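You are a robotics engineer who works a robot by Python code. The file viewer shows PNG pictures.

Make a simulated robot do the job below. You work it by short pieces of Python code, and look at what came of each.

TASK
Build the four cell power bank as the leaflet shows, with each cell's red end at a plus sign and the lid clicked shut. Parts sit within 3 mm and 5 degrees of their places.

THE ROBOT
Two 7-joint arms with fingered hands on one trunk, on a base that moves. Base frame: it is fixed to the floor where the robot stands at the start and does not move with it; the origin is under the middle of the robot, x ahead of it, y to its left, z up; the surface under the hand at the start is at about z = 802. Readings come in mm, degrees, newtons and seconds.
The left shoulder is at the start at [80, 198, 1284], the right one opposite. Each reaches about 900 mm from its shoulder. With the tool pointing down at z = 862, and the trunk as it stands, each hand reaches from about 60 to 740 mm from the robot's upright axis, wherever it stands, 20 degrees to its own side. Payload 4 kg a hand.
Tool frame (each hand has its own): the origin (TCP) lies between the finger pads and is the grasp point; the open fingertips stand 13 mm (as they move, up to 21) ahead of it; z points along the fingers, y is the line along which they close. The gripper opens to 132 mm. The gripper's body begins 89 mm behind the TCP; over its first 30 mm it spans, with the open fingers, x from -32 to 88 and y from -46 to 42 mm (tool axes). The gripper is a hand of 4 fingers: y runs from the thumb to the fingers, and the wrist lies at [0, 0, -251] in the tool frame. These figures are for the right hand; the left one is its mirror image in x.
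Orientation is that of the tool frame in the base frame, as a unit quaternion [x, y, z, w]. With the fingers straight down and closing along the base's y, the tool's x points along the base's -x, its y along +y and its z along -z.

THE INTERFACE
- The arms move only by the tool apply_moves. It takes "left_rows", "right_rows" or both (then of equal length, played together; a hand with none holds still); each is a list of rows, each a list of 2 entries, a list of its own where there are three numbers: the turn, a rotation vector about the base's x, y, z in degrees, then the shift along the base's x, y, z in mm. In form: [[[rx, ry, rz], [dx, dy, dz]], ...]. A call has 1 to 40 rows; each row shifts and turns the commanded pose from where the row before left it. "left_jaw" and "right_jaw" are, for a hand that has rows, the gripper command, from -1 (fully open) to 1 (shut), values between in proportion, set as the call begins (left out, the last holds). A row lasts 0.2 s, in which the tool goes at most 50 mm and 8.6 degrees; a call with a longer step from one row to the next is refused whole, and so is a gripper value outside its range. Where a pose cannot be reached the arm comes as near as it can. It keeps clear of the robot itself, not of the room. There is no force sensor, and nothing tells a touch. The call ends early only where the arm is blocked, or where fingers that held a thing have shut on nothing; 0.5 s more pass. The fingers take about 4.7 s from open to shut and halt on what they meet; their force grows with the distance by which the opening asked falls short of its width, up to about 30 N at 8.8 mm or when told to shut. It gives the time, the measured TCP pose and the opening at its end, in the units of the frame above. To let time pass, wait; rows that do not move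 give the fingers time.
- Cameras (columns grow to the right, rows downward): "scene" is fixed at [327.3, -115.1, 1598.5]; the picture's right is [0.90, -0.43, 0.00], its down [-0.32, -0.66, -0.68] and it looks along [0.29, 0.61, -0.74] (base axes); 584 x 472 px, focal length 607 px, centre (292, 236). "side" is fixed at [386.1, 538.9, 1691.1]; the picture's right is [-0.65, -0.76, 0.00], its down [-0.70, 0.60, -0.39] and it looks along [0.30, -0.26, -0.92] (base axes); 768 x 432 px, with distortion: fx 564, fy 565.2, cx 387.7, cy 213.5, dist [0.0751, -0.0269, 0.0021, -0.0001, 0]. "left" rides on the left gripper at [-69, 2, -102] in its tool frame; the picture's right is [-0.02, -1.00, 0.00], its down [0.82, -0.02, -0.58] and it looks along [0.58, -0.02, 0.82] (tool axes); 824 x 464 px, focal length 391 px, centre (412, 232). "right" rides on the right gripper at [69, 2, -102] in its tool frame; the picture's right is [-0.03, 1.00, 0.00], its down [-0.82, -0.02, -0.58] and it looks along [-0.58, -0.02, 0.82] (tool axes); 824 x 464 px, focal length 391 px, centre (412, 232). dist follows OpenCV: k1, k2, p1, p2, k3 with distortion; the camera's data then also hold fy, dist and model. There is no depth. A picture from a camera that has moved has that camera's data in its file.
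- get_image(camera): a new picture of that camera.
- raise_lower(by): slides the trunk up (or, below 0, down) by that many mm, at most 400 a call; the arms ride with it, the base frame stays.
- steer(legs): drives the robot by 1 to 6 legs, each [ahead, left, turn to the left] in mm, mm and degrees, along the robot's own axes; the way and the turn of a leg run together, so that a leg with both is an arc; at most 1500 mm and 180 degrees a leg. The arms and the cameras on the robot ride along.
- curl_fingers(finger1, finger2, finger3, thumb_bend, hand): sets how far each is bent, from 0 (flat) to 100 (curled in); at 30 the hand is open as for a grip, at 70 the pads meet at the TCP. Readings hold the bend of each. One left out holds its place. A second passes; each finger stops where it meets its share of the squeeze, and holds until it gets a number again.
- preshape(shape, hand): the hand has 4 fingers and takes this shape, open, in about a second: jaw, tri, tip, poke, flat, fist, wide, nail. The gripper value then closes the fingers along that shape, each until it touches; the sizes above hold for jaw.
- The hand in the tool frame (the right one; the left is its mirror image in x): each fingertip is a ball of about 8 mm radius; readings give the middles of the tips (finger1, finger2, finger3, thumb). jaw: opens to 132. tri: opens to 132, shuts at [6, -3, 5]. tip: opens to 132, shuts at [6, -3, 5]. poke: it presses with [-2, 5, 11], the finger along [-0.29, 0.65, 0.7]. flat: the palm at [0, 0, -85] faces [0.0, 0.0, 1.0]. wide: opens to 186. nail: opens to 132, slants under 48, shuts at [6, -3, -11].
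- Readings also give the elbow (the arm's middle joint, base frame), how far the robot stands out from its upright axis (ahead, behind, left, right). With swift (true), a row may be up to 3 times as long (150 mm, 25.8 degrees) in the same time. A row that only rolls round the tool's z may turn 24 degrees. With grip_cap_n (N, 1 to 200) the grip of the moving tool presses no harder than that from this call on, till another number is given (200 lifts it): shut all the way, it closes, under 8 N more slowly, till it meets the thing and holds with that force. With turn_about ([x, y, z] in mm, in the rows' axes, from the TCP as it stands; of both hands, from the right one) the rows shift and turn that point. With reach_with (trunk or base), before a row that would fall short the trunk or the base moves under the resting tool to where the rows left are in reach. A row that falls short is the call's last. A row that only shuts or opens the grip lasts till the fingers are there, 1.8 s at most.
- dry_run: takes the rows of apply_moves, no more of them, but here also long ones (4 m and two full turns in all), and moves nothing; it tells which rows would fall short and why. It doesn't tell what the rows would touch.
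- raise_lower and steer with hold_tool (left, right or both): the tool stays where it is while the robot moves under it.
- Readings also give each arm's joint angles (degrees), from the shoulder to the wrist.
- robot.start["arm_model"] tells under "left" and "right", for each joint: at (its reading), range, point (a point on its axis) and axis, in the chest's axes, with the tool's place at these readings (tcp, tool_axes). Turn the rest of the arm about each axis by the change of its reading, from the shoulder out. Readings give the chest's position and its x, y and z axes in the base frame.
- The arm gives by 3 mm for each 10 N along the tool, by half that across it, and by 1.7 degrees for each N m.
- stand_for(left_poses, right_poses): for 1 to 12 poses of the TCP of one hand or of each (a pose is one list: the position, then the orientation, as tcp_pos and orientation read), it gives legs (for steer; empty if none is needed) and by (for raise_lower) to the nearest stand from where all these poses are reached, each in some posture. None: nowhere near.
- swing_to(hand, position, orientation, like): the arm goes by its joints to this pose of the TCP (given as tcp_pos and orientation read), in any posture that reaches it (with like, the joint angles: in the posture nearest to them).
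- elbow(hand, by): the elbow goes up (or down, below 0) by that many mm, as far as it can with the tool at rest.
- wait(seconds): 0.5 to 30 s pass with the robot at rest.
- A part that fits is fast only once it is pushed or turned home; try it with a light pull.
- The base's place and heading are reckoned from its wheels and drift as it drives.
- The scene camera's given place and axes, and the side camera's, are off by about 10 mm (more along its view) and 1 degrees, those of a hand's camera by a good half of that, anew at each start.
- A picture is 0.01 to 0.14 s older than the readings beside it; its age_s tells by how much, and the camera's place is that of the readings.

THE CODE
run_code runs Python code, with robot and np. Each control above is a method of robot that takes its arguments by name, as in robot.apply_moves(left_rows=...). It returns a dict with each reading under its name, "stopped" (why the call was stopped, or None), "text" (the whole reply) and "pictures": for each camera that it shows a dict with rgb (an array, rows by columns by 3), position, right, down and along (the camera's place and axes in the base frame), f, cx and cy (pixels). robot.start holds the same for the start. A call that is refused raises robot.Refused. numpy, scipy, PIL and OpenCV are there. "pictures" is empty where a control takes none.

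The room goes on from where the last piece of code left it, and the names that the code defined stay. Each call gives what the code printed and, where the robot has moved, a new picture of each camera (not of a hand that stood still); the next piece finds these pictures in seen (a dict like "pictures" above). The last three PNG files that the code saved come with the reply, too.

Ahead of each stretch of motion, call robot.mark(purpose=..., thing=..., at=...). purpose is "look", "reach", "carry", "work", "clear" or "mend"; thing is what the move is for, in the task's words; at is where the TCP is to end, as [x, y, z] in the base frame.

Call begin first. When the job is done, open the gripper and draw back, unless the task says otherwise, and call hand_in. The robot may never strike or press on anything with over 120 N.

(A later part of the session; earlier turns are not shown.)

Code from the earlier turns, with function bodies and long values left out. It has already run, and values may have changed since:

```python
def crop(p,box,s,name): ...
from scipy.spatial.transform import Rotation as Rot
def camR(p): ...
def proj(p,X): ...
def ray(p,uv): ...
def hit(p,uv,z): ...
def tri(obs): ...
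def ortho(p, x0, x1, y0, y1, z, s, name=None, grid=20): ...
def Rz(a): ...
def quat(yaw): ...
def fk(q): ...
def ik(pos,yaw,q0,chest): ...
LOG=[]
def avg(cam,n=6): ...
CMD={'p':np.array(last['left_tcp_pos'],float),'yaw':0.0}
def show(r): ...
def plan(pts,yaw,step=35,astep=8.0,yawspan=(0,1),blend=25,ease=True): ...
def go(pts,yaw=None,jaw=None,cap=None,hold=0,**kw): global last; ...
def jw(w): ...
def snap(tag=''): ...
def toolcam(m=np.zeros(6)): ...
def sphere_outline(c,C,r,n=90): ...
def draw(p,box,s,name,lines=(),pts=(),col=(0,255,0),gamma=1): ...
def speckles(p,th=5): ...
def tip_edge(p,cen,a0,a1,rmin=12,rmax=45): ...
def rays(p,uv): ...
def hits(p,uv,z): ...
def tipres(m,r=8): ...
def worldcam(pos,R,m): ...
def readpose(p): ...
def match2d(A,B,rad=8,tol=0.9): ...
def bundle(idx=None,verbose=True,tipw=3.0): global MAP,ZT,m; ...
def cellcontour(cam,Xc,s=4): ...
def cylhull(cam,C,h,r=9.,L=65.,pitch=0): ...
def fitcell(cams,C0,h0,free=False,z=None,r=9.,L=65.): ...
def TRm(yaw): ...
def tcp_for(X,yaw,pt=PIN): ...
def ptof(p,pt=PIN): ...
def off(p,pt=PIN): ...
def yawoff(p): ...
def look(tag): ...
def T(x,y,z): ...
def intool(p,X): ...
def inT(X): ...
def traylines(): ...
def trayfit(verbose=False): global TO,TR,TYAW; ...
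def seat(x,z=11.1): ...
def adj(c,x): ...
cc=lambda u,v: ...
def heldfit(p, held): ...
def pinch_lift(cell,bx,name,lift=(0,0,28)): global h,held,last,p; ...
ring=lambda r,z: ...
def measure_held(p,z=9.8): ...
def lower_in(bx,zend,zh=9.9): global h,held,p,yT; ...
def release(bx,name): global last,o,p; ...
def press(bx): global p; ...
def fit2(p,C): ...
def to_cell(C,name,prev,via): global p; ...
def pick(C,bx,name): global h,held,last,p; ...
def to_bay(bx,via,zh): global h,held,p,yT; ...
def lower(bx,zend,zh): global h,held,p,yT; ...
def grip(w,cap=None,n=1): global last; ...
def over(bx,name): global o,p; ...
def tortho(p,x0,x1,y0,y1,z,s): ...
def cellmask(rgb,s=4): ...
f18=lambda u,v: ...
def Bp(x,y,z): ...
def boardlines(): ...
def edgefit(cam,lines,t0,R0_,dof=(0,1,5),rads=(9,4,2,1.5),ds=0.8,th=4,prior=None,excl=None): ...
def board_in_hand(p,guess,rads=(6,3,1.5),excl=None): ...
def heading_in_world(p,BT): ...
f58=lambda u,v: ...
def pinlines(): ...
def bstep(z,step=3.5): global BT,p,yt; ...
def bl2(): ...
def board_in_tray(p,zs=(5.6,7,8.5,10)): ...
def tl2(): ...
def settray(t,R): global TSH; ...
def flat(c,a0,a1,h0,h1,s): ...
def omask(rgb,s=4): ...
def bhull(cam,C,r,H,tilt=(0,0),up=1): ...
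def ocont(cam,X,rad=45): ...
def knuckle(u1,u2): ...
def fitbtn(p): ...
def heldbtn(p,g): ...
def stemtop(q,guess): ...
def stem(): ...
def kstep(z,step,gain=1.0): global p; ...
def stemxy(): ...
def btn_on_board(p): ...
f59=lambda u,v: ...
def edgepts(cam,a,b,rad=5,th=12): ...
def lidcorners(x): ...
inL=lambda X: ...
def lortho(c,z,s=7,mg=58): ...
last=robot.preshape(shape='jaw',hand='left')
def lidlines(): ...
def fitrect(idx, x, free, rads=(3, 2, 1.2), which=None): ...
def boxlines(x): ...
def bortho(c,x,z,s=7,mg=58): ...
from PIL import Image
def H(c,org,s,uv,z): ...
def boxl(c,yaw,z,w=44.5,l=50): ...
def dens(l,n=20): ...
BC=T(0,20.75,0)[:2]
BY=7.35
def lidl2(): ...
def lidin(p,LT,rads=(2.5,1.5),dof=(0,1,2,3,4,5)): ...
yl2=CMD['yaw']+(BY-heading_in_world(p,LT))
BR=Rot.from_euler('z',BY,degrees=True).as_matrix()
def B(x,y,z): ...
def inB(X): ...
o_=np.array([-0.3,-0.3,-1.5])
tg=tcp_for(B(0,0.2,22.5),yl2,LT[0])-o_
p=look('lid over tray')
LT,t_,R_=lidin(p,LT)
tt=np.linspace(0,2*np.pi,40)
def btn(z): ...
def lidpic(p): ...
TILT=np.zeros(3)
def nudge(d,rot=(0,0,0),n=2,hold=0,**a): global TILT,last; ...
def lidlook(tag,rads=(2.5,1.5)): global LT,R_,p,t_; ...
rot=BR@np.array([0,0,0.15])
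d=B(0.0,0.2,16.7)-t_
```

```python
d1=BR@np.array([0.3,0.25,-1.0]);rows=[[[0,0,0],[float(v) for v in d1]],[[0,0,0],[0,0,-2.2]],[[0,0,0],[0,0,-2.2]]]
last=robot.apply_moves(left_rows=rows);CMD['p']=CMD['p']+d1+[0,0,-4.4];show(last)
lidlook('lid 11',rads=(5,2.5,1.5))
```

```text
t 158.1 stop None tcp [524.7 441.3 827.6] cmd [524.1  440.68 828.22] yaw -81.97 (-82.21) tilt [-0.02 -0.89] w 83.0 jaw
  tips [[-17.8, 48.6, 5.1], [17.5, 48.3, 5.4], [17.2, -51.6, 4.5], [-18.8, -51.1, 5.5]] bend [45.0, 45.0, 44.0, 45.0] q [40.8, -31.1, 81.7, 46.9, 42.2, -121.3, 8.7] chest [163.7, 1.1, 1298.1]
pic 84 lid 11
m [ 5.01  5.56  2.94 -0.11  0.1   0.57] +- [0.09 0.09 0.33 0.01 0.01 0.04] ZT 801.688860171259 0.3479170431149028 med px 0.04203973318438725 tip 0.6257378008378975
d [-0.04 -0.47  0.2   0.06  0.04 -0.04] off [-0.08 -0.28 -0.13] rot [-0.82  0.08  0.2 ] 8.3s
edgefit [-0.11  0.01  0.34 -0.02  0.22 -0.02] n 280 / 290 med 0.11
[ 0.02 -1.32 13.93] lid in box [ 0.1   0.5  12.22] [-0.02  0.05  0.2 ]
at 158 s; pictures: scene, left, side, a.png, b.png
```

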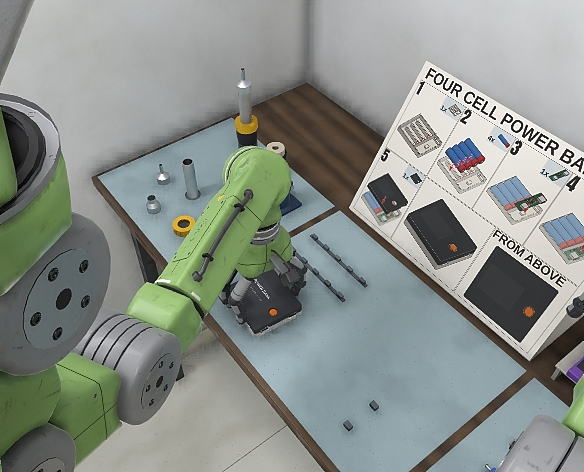

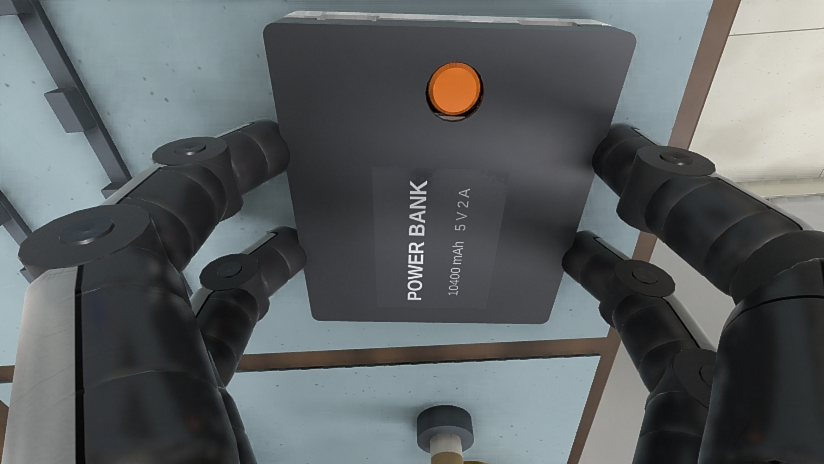

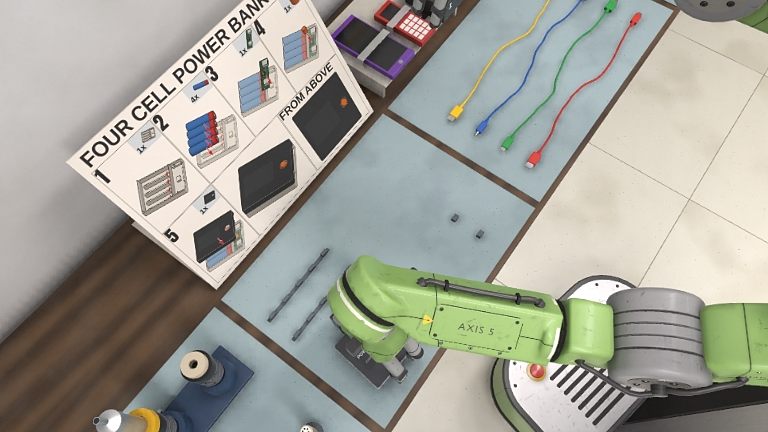

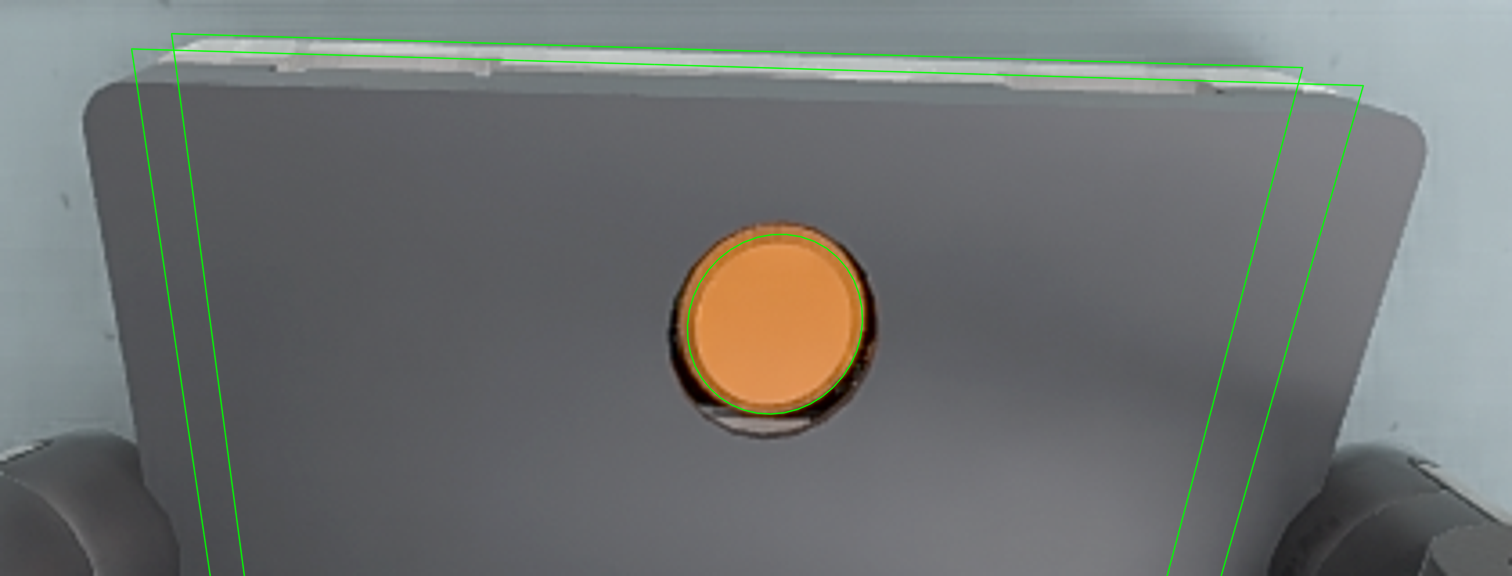

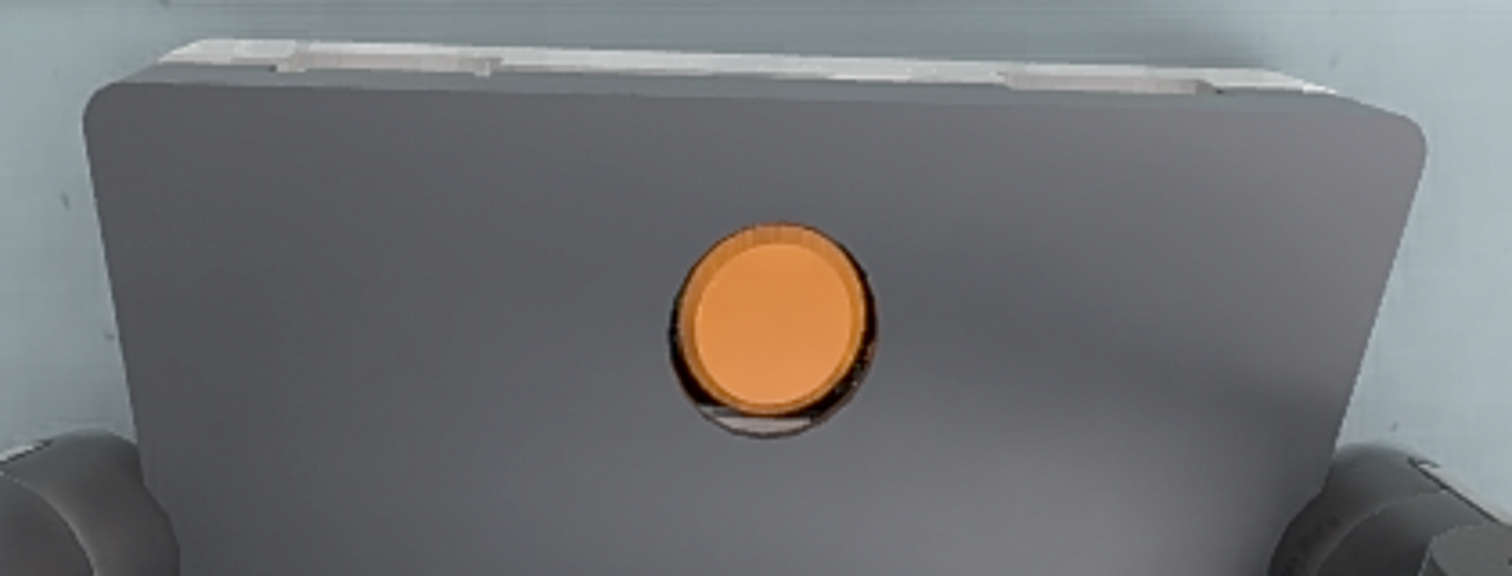

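```python
d=BR@np.array([0,-0.3,-6.0])
robot.mark(purpose='work',thing='lid',at=[float(v) for v in CMD['p']+[0,0,-1.8]])
nudge(d,n=4,hold=1,left_jaw=float(jw(74)),grip_cap_n=18)
lidlook('lid press',rads=(8,4,2.5,1.5))
```

```text
t 159.2 stop None tcp [524.2 440.2 826.2] cmd [524.14 440.38 822.22] yaw -81.97 (-82.21) tilt [ 0.02 -0.32] w 80.9 jaw
  tips [[-17.8, 48.6, 5.1], [17.9, 47.9, 4.7], [17.2, -51.6, 4.5], [-19.6, -51.1, 5.1]] bend [46.0, 46.0, 44.0, 45.0] q [40.6, -30.8, 81.1, 47.0, 41.6, -120.5, 8.4] chest [161.3, 1.1, 1299.4]
pic 85 lid press
m [ 5.01  5.56  2.94 -0.11  0.1   0.57] +- [0.09 0.09 0.33 0.01 0.01 0.04] ZT 801.6872916360915 0.34764473651225636 med px 0.041959386414738634 tip 0.625003077584003
d [-0.07  0.49 -0.12 -0.09 -0.01 -0.05] off [ 0.22 -0.16  4.39] rot [-0.44 -0.04  0.19] 8.8s
edgefit [-0.27  0.01  1.18 -0.4   0.09 -0.03] n 285 / 290 med 0.11
[ 0.01 -1.6  12.76] lid in box [ 0.17  0.34 12.03] [-0.06 -0.03  0.16]
at 159 s; pictures: scene, side, a.png, b.png
```

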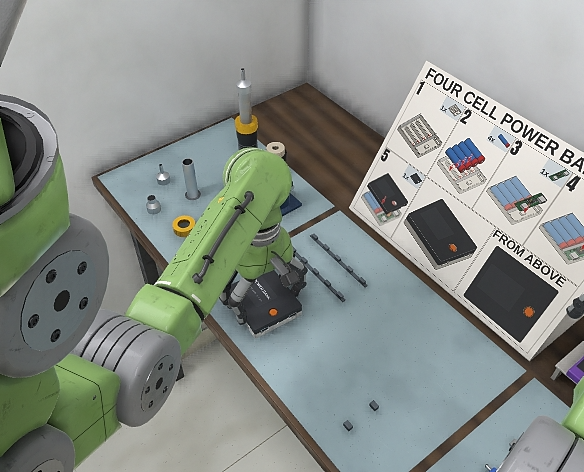

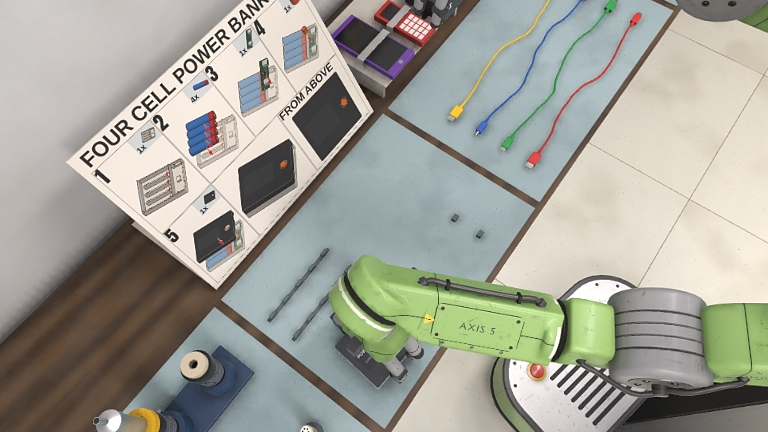

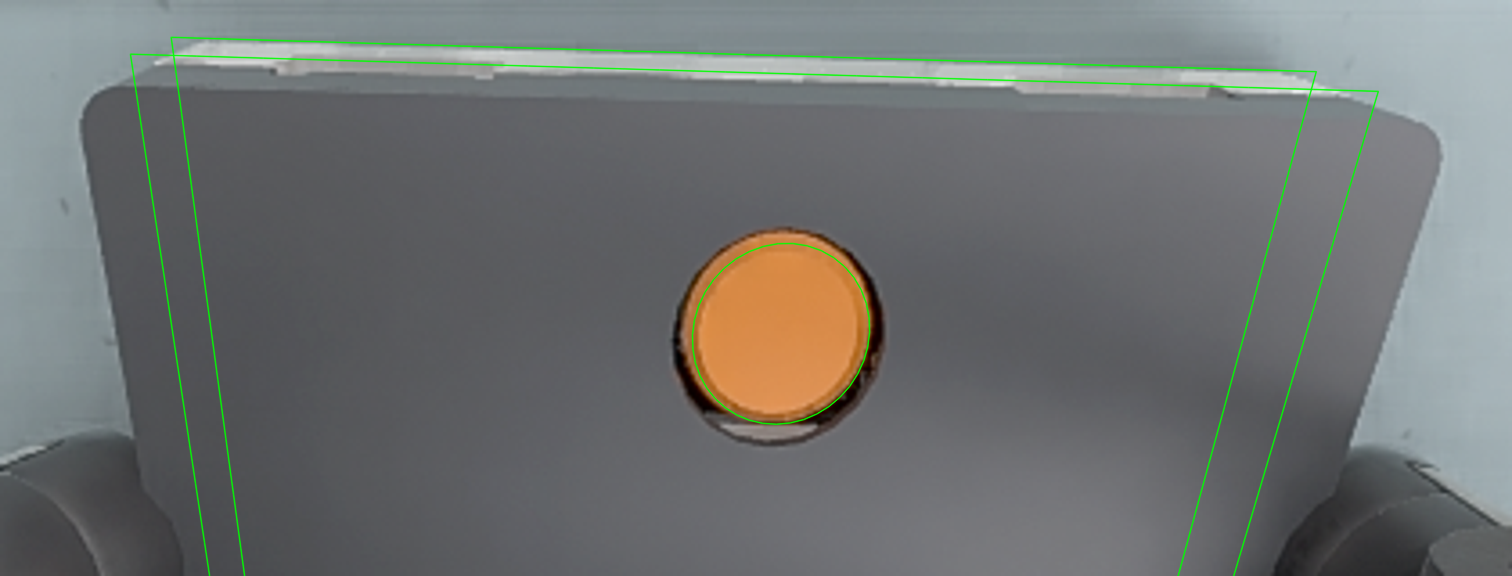

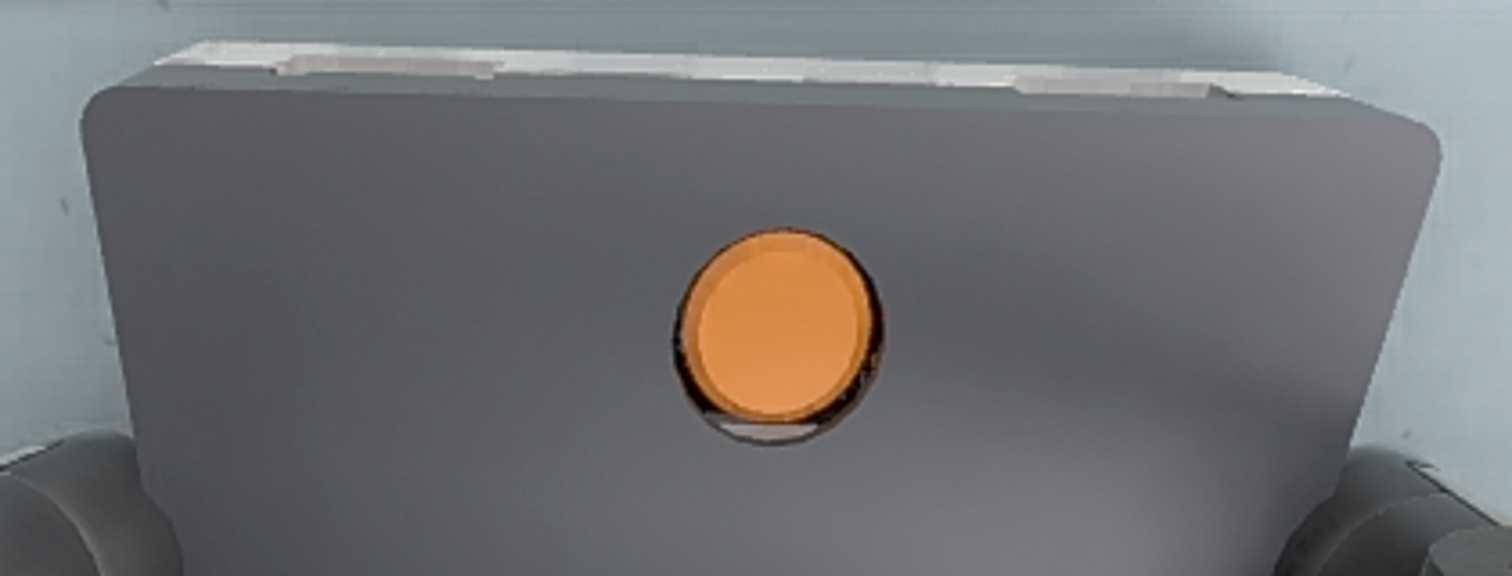

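```python
s_=avg('scene');sd_=avg('side')
crop(s_,(395,190,490,275),10,'a.png');crop(s_,(225,265,315,345),10,'b.png');crop(sd_,(230,130,310,225),10,'c.png')
ims=[np.array(Image.open(n).convert('RGB'))[:800] for n in ('a.png','b.png')]
Image.fromarray((255*(np.hstack(ims)/255.)**0.7).astype(np.uint8)).save('a.png')
print([(i,q['tag']) for i,q in enumerate(LOG)][:4])
```

```text
[(0, 'after drive'), (1, 'tray on the way'), (2, 'rails'), (3, 'above cell A')]
at 159 s; pictures: b.png, c.png, a.png
```

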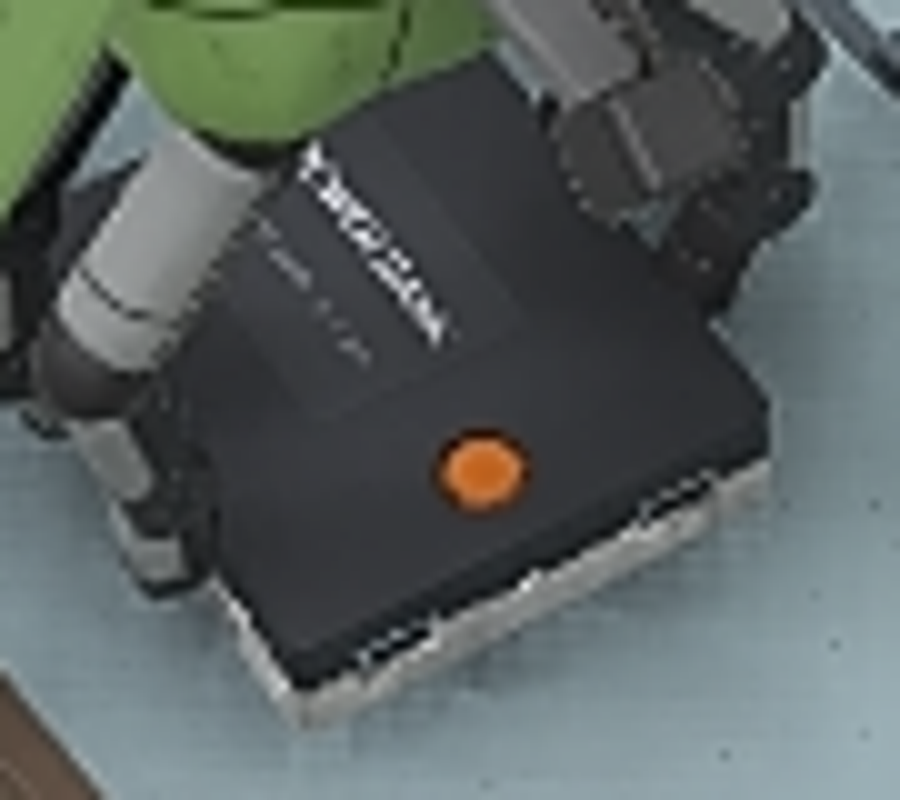

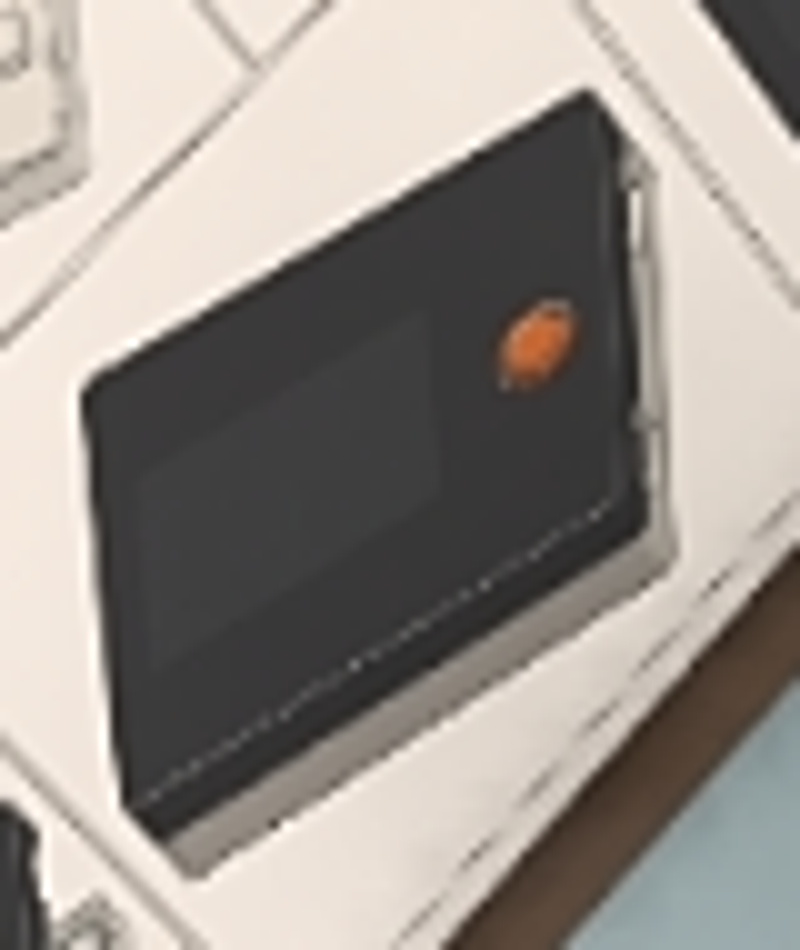

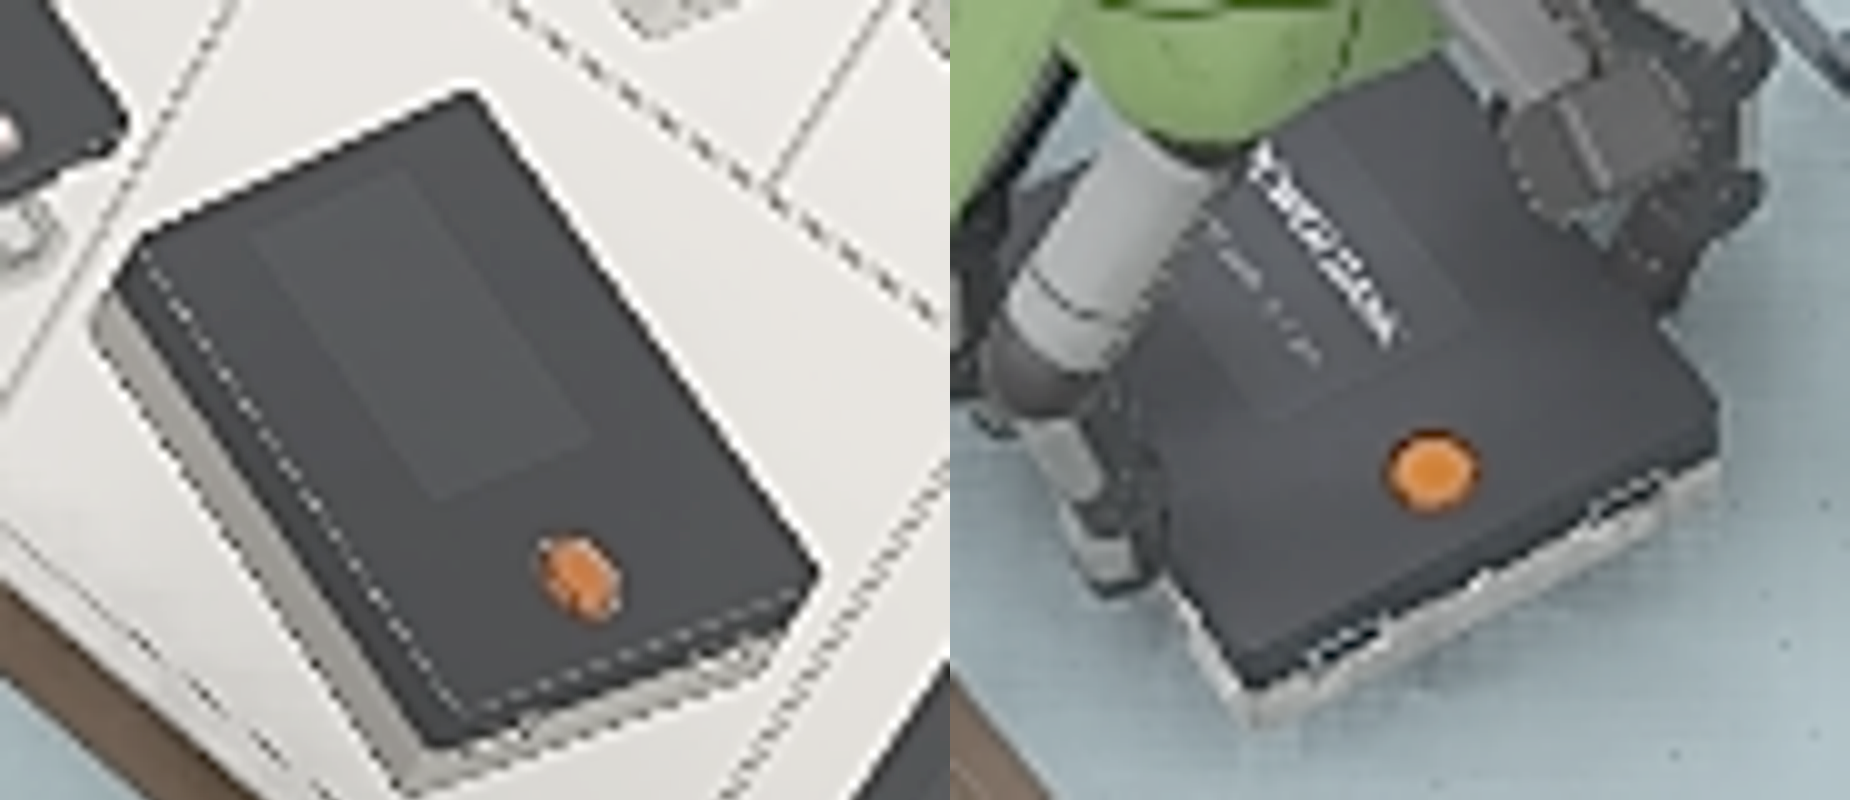

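```python
robot.mark(purpose='work',thing='lid',at=[524.2,440.3,825.0])
nudge([0,0,-6.5],n=4,hold=1,left_jaw=float(jw(70)),grip_cap_n=27)
lidlook('lid press 2',rads=(10,5,2.5,1.5))
s_=avg('scene');crop(s_,(225,265,315,345),10,'c.png')
```

```text
t 160.3 stop None tcp [524.2 440.1 825.7] cmd [524.14 440.38 815.72] yaw -81.97 (-82.21) tilt [ 0.02 -0.32] w 80.0 jaw
  tips [[-18.2, 46.4, 5.4], [17.9, 47.9, 4.7], [17.2, -51.6, 4.5], [-19.6, -51.1, 5.1]] bend [46.0, 46.0, 44.0, 46.0] q [40.7, -30.5, 80.6, 46.9, 41.3, -120.0, 8.0] chest [161.6, -0.8, 1298.2]
pic 86 lid press 2
m [ 5.02  5.56  2.95 -0.11  0.1   0.57] +- [0.09 0.09 0.33 0.01 0.01 0.04] ZT 801.6939074866084 0.34737111905727824 med px 0.042113484643241925 tip 0.6236312164355196
d [-0.41  0.58 -0.61  0.01 -0.06 -0.04] off [ 0.15 -0.06  9.13] rot [-0.29 -0.12  0.13] 8.8s
edgefit [-0.08 -0.14  0.71 -0.1   0.08  0.08] n 279 / 290 med 0.11
[-0.14 -1.68 12.05] lid in box [ 0.06  0.33 11.01] [-0.02 -0.05  0.17]
at 160 s; pictures: scene, side, a.png, b.png, c.png
```

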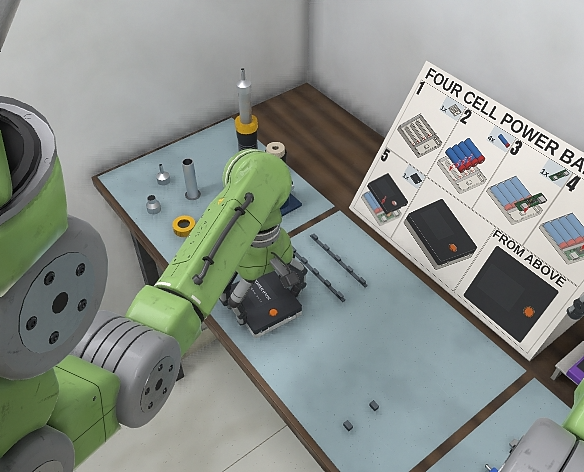

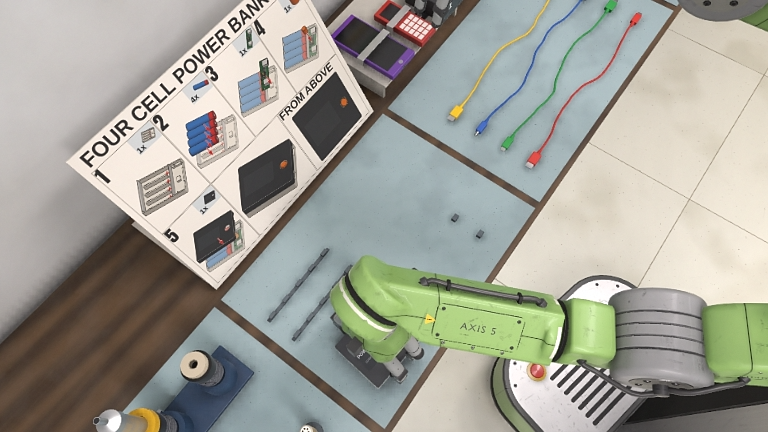

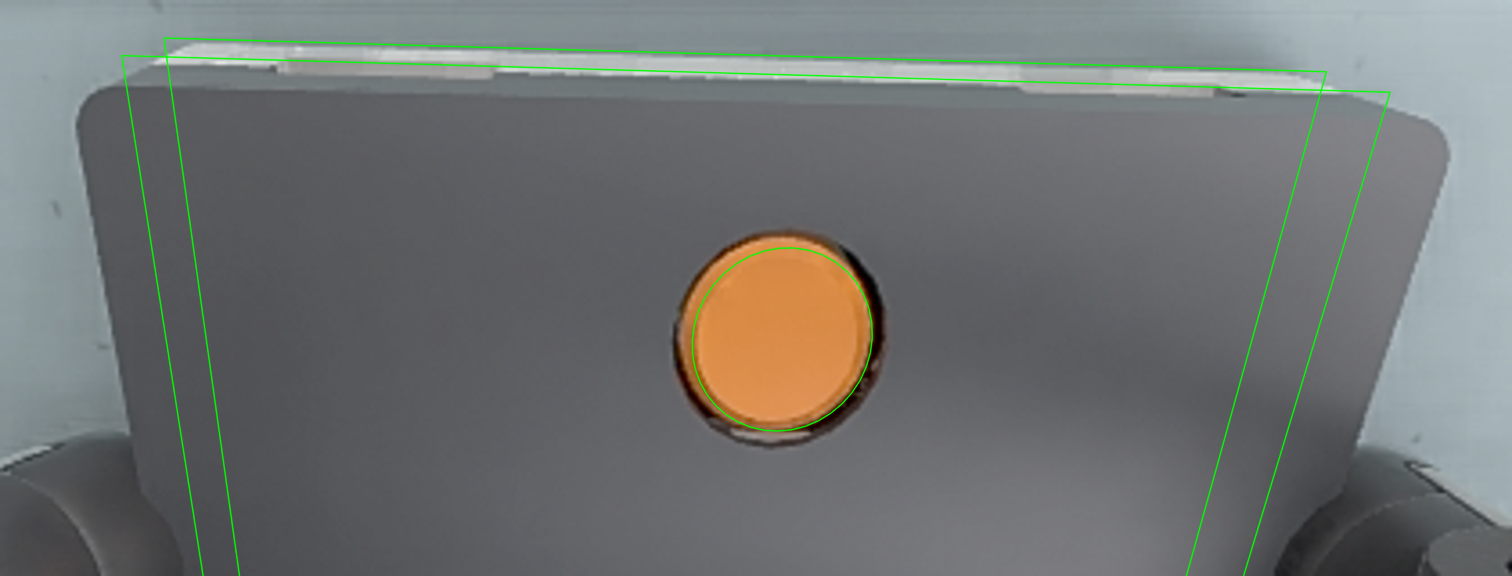

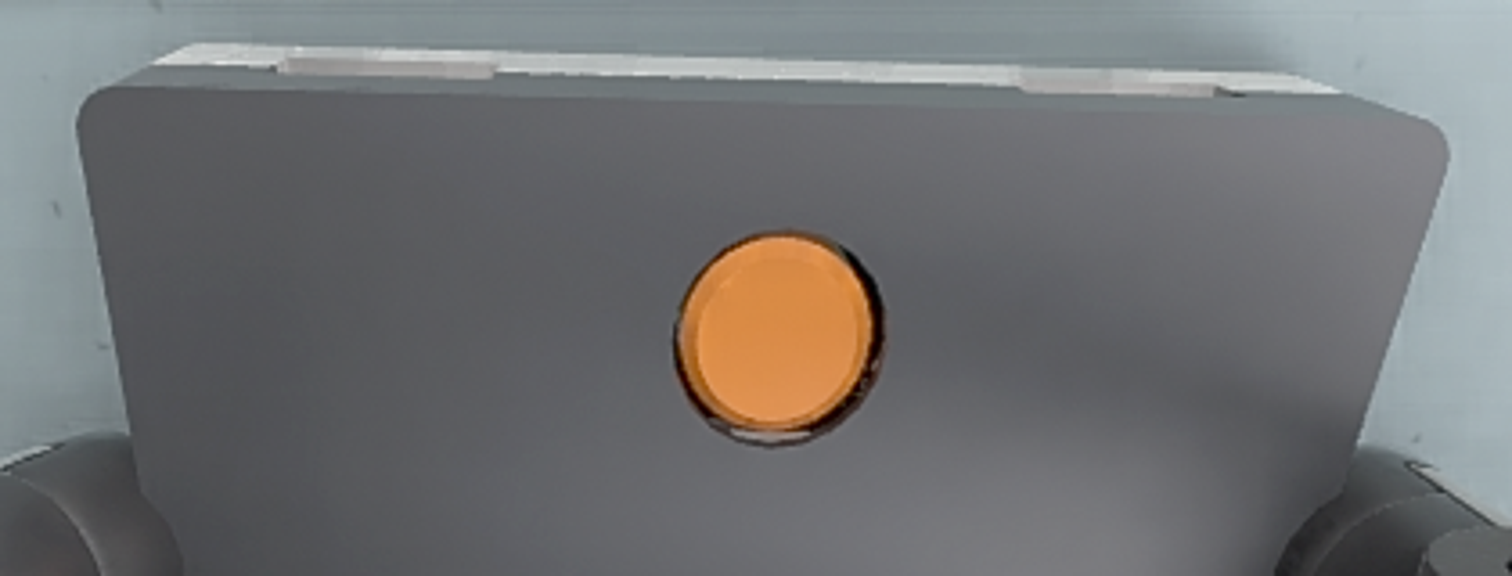

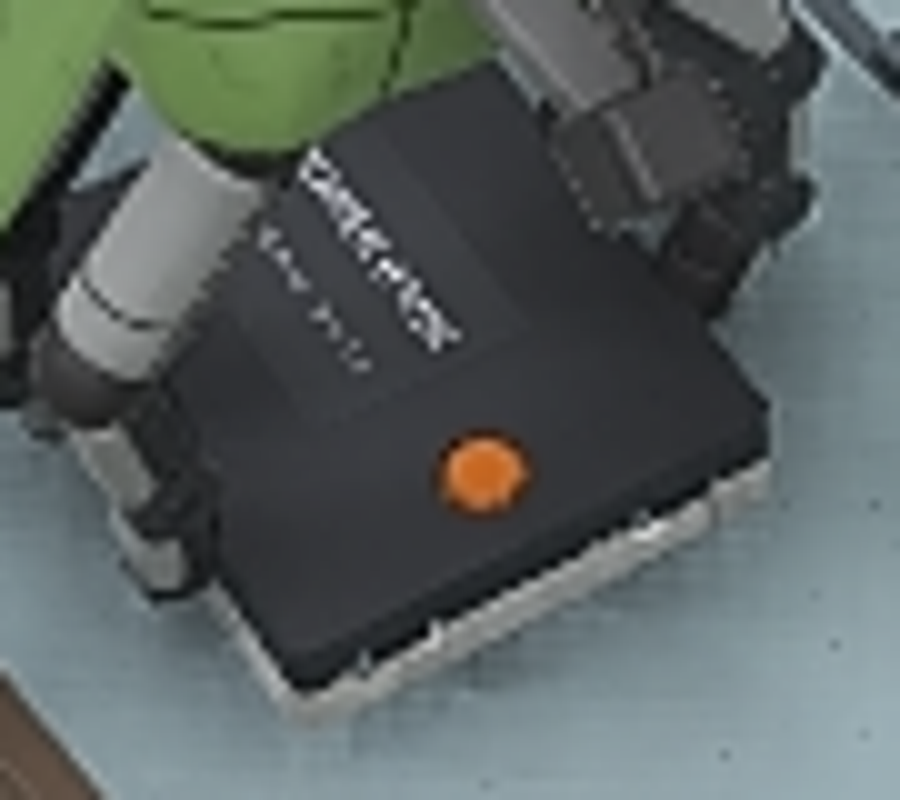

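```python
robot.mark(purpose='work',thing='lid',at=[524.1,440.4,830.7])
nudge([0,0,15.0],n=4)
lidlook('lid pull',rads=(10,5,2.5,1.5))
s_=avg('scene');crop(s_,(225,265,315,345),10,'c.png')
```

```text
t 161.5 stop None tcp [523.7 440.  827.5] cmd [524.14 440.38 830.72] yaw -82.05 (-82.21) tilt [-0.27 -0.83] w 80.1 jaw
  tips [[-18.2, 46.4, 5.4], [17.9, 47.9, 4.7], [18.1, -49.4, 5.0], [-19.6, -51.1, 5.1]] bend [46.0, 46.0, 44.0, 45.0] q [40.8, -31.4, 82.1, 46.9, 42.3, -121.4, 8.7] chest [165.5, 2.3, 1298.3]
pic 87 lid pull
m [ 5.03  5.56  2.95 -0.11  0.1   0.57] +- [0.09 0.09 0.33 0.01 0.01 0.04] ZT 801.6859621482192 0.3471455739225015 med px 0.04197591756489403 tip 0.6237554625390082
d [ 0.34  0.51  0.19  0.02 -0.02 -0.04] off [-0.86 -0.07 -2.55] rot [-0.83  0.17  0.11] 15.5s
edgefit [ 0.16  0.05 -1.4  -0.46 -0.24  0.04] n 282 / 290 med 0.11
[-0.08 -1.51 13.45] lid in box [-0.83  0.42 12.78] [-0.99  0.07  0.2 ]
at 162 s; pictures: scene, left, side, a.png, b.png, c.png
```

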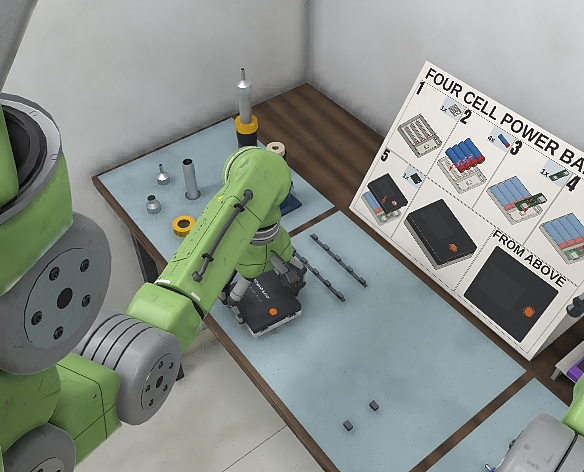

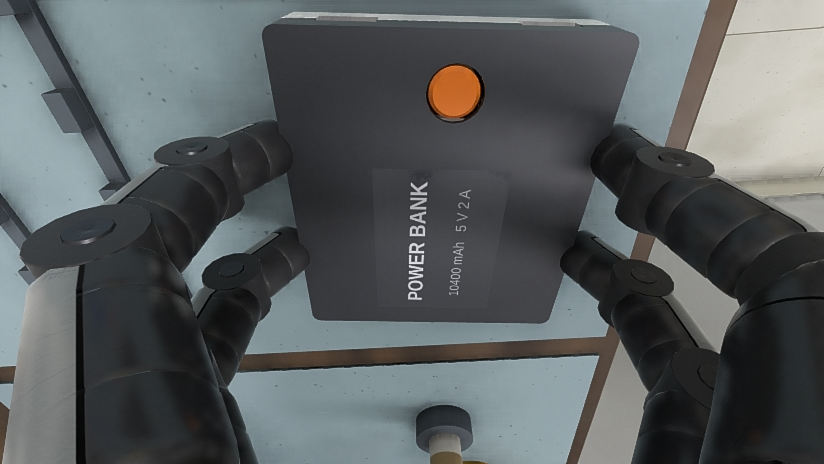

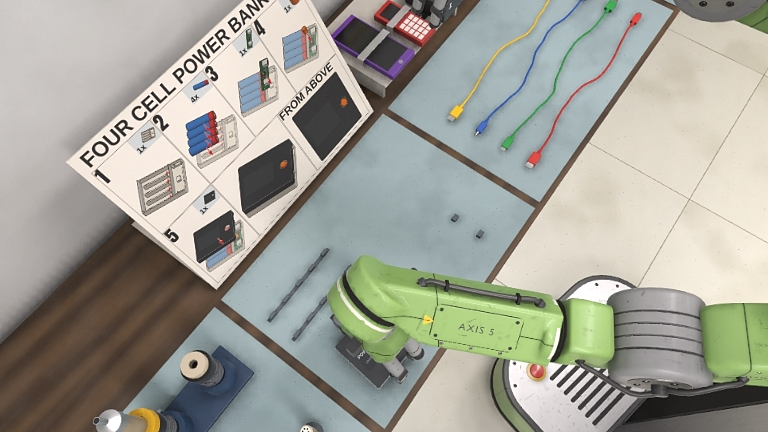

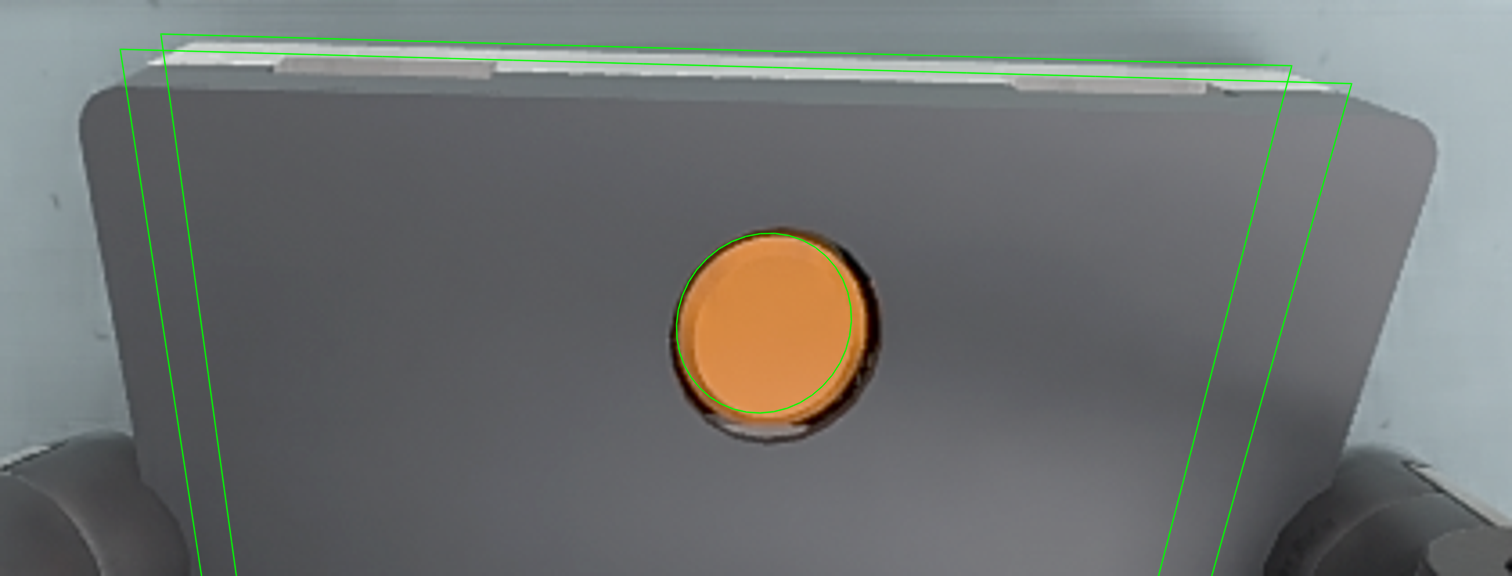

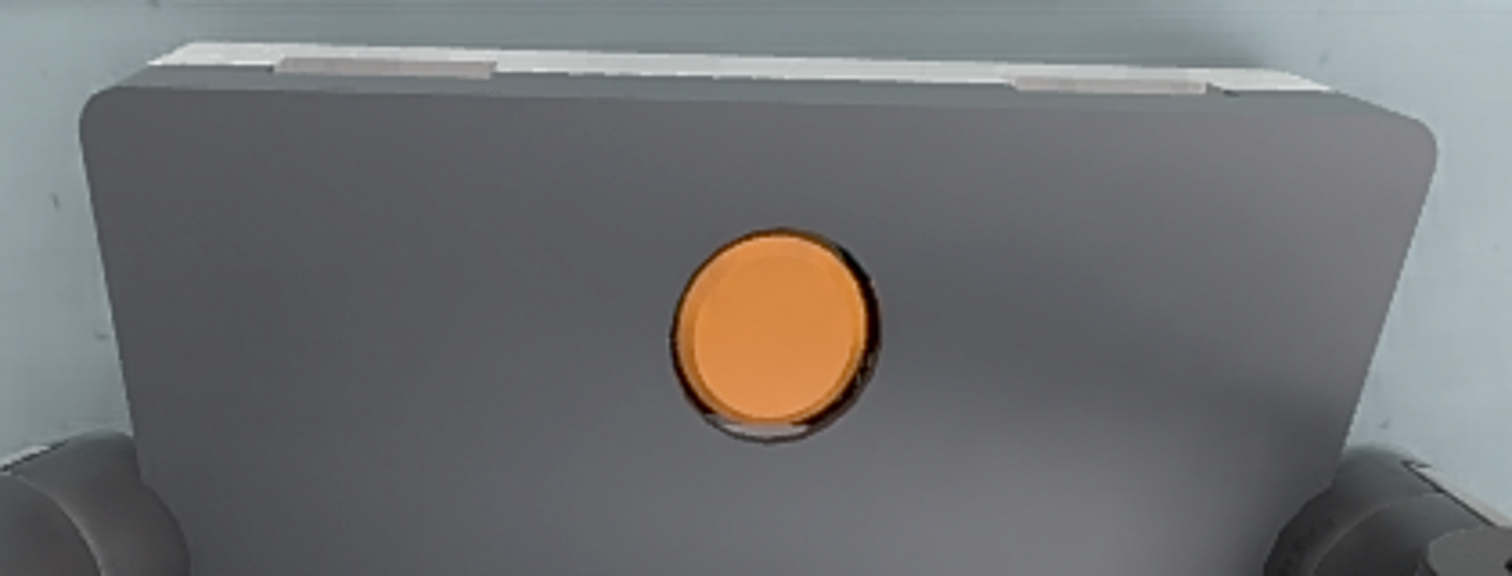

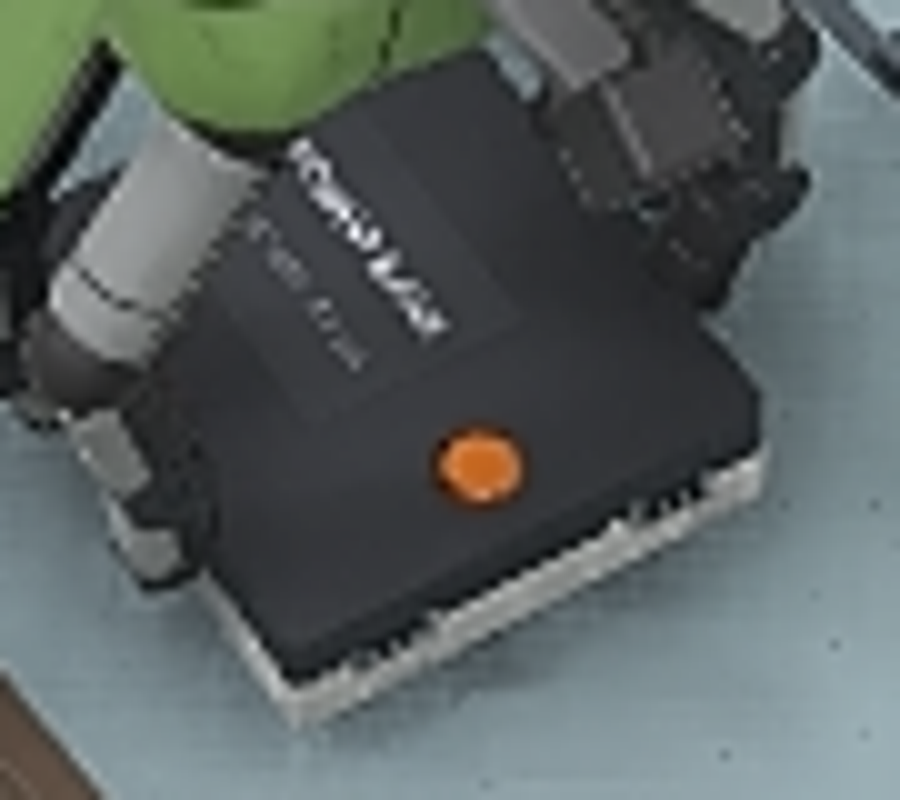

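```python
d=np.array([0.3,0,-3.4])
robot.mark(purpose='carry',thing='power bank',at=[float(v) for v in CMD['p']+d])
nudge(d,-TILT*0.8,n=2)
back=np.array([575.,375.,905.])
robot.mark(purpose='clear',thing='power bank',at=[float(v) for v in back])
grip(106,n=1)
pts=[CMD['p']+[0,0,40],back]
print(robot.dry_run(left_rows=plan(pts,CMD['yaw'],step=25,blend=15))['text'])
```

```text
t 162.2 stop None tcp [524.  439.7 826.8] cmd [524.44 440.38 827.32] yaw -82.13 (-82.21) tilt [-0.06 -0.25] w 80.1 jaw
  tips [[-18.2, 46.4, 5.4], [17.9, 47.9, 4.7], [18.5, -51.2, 5.4], [-19.6, -51.1, 5.1]] bend [46.0, 46.0, 44.0, 45.0] q [40.5, -31.9, 81.6, 47.7, 41.3, -120.4, 8.4] chest [165.3, 2.0, 1298.4]
t 163.6 stop None tcp [524.1 439.4 826.6] cmd [524.44 440.38 827.32] yaw -82.13 (-82.21) tilt [-0.06 -0.25] w 105.3 jaw
  tips [[-17.8, 61.3, 5.0], [17.8, 60.9, 5.2], [17.8, -61.4, 4.6], [-19.6, -61.4, 4.8]] bend [38.0, 38.0, 38.0, 38.0] q [40.5, -31.9, 81.6, 47.7, 41.4, -120.4, 8.4] chest [165.2, 1.9, 1298.4]
every row is in reach
left fingertips at the last pose, as now bent (base frame): [[638.0, 366.0, 899.0], [633.0, 401.0, 899.0], [512.0, 385.0, 899.0], [517.0, 348.0, 899.0]]
at 164 s; pictures: scene, left, side
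```

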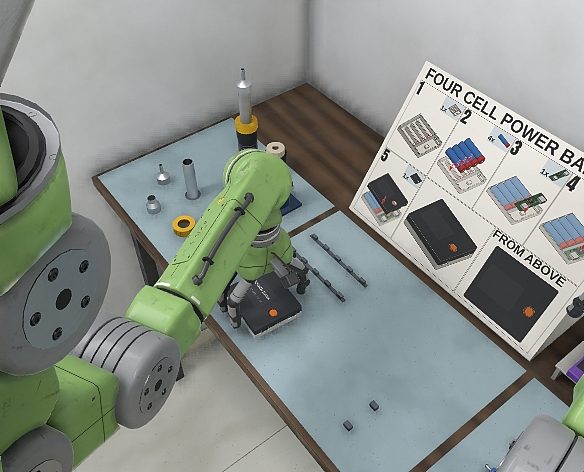

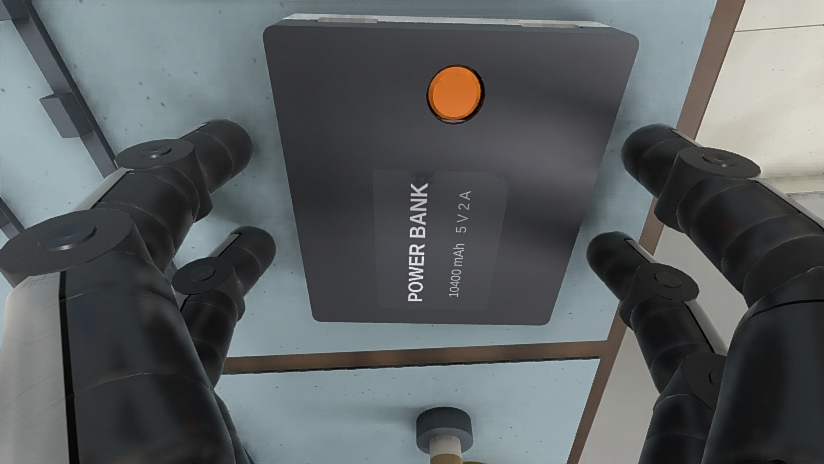

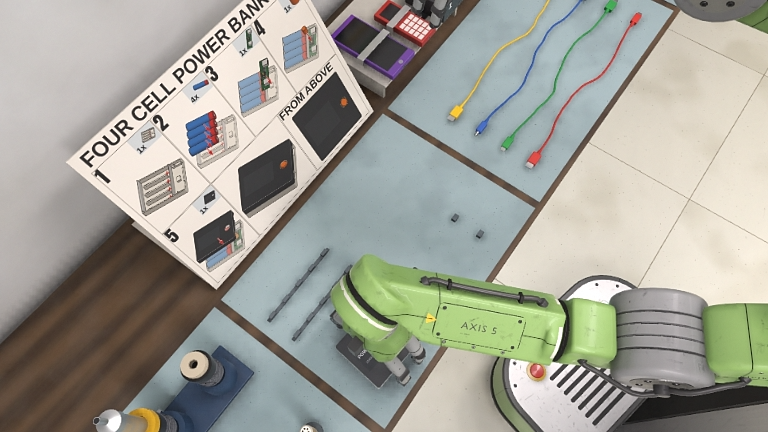

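```python
back=np.array([575.,365.,915.])
pts=[CMD['p']+[0,0,40],back]
r=robot.dry_run(left_rows=plan(pts,CMD['yaw'],step=25,blend=15))['text'];print(r);assert 'every row' in r
robot.mark(purpose='clear',thing='power bank',at=[float(v) for v in back])
go(pts,jaw=-1,step=25,blend=15)
p=look('done')
t_,R_=edgefit(p['cam'],lidl2(),B(0,0,11),BR,dof=(0,1,5),rads=(5,2.5,1.5),th=3)
t_,R_=edgefit(p['cam'],lidl2()[:7]+lidl2()[8:],t_,R_,dof=(0,1,2,3,4,5),rads=(2,1.5),th=3)
print(inB(t_),Rot.from_matrix(BR.T@R_).as_rotvec(degrees=True))
u=proj(p['cam'],np.array([B(0,0,15)]))[0].astype(int)
draw(p,(u[0]-120,u[1]-100,u[0]+120,u[1]+80),6,'a.png',gamma=.75);
```

```text
every row is in reach
left fingertips at the last pose, as now bent (base frame): [[638.0, 356.0, 909.0], [633.0, 391.0, 909.0], [512.0, 375.0, 909.0], [517.0, 338.0, 909.0]]
t 165.8 stop None tcp [575.5 364.2 912.3] cmd [575. 365. 915.] yaw -81.97 (-82.21) tilt [-0.16 -0.01] w 131.1 jaw
  tips [[-17.7, 73.6, 4.5], [17.8, 74.1, 5.7], [18.3, -74.5, 4.1], [-18.1, -74.4, 5.1]] bend [30.0, 30.0, 30.0, 30.0] q [26.3, -34.8, 96.4, 45.7, 51.5, -136.7, 33.1] chest [164.4, 2.6, 1294.9]
pic 88 done
m [ 5.02  5.56  2.95 -0.11  0.1   0.57] +- [0.09 0.09 0.33 0.01 0.01 0.04] ZT 801.6877809600728 0.3469222573309899 med px 0.042044675415550695 tip 0.6239329460696824
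d [ 0.09 -0.32  0.45 -0.01 -0.01 -0.03] off [ 0.01 -0.26 -2.58] rot [0.01 0.08 0.18] 6.4s
edgefit [-0.68 -0.14  0.07] n 249 / 290 med 0.13
edgefit [ 0.62 -0.79  1.16 -0.63  0.46  0.46] n 248 / 251 med 0.1
[-0.07 -0.93 12.16] [-0.63  0.46  0.54]
at 166 s; pictures: scene, left, side, a.png
```

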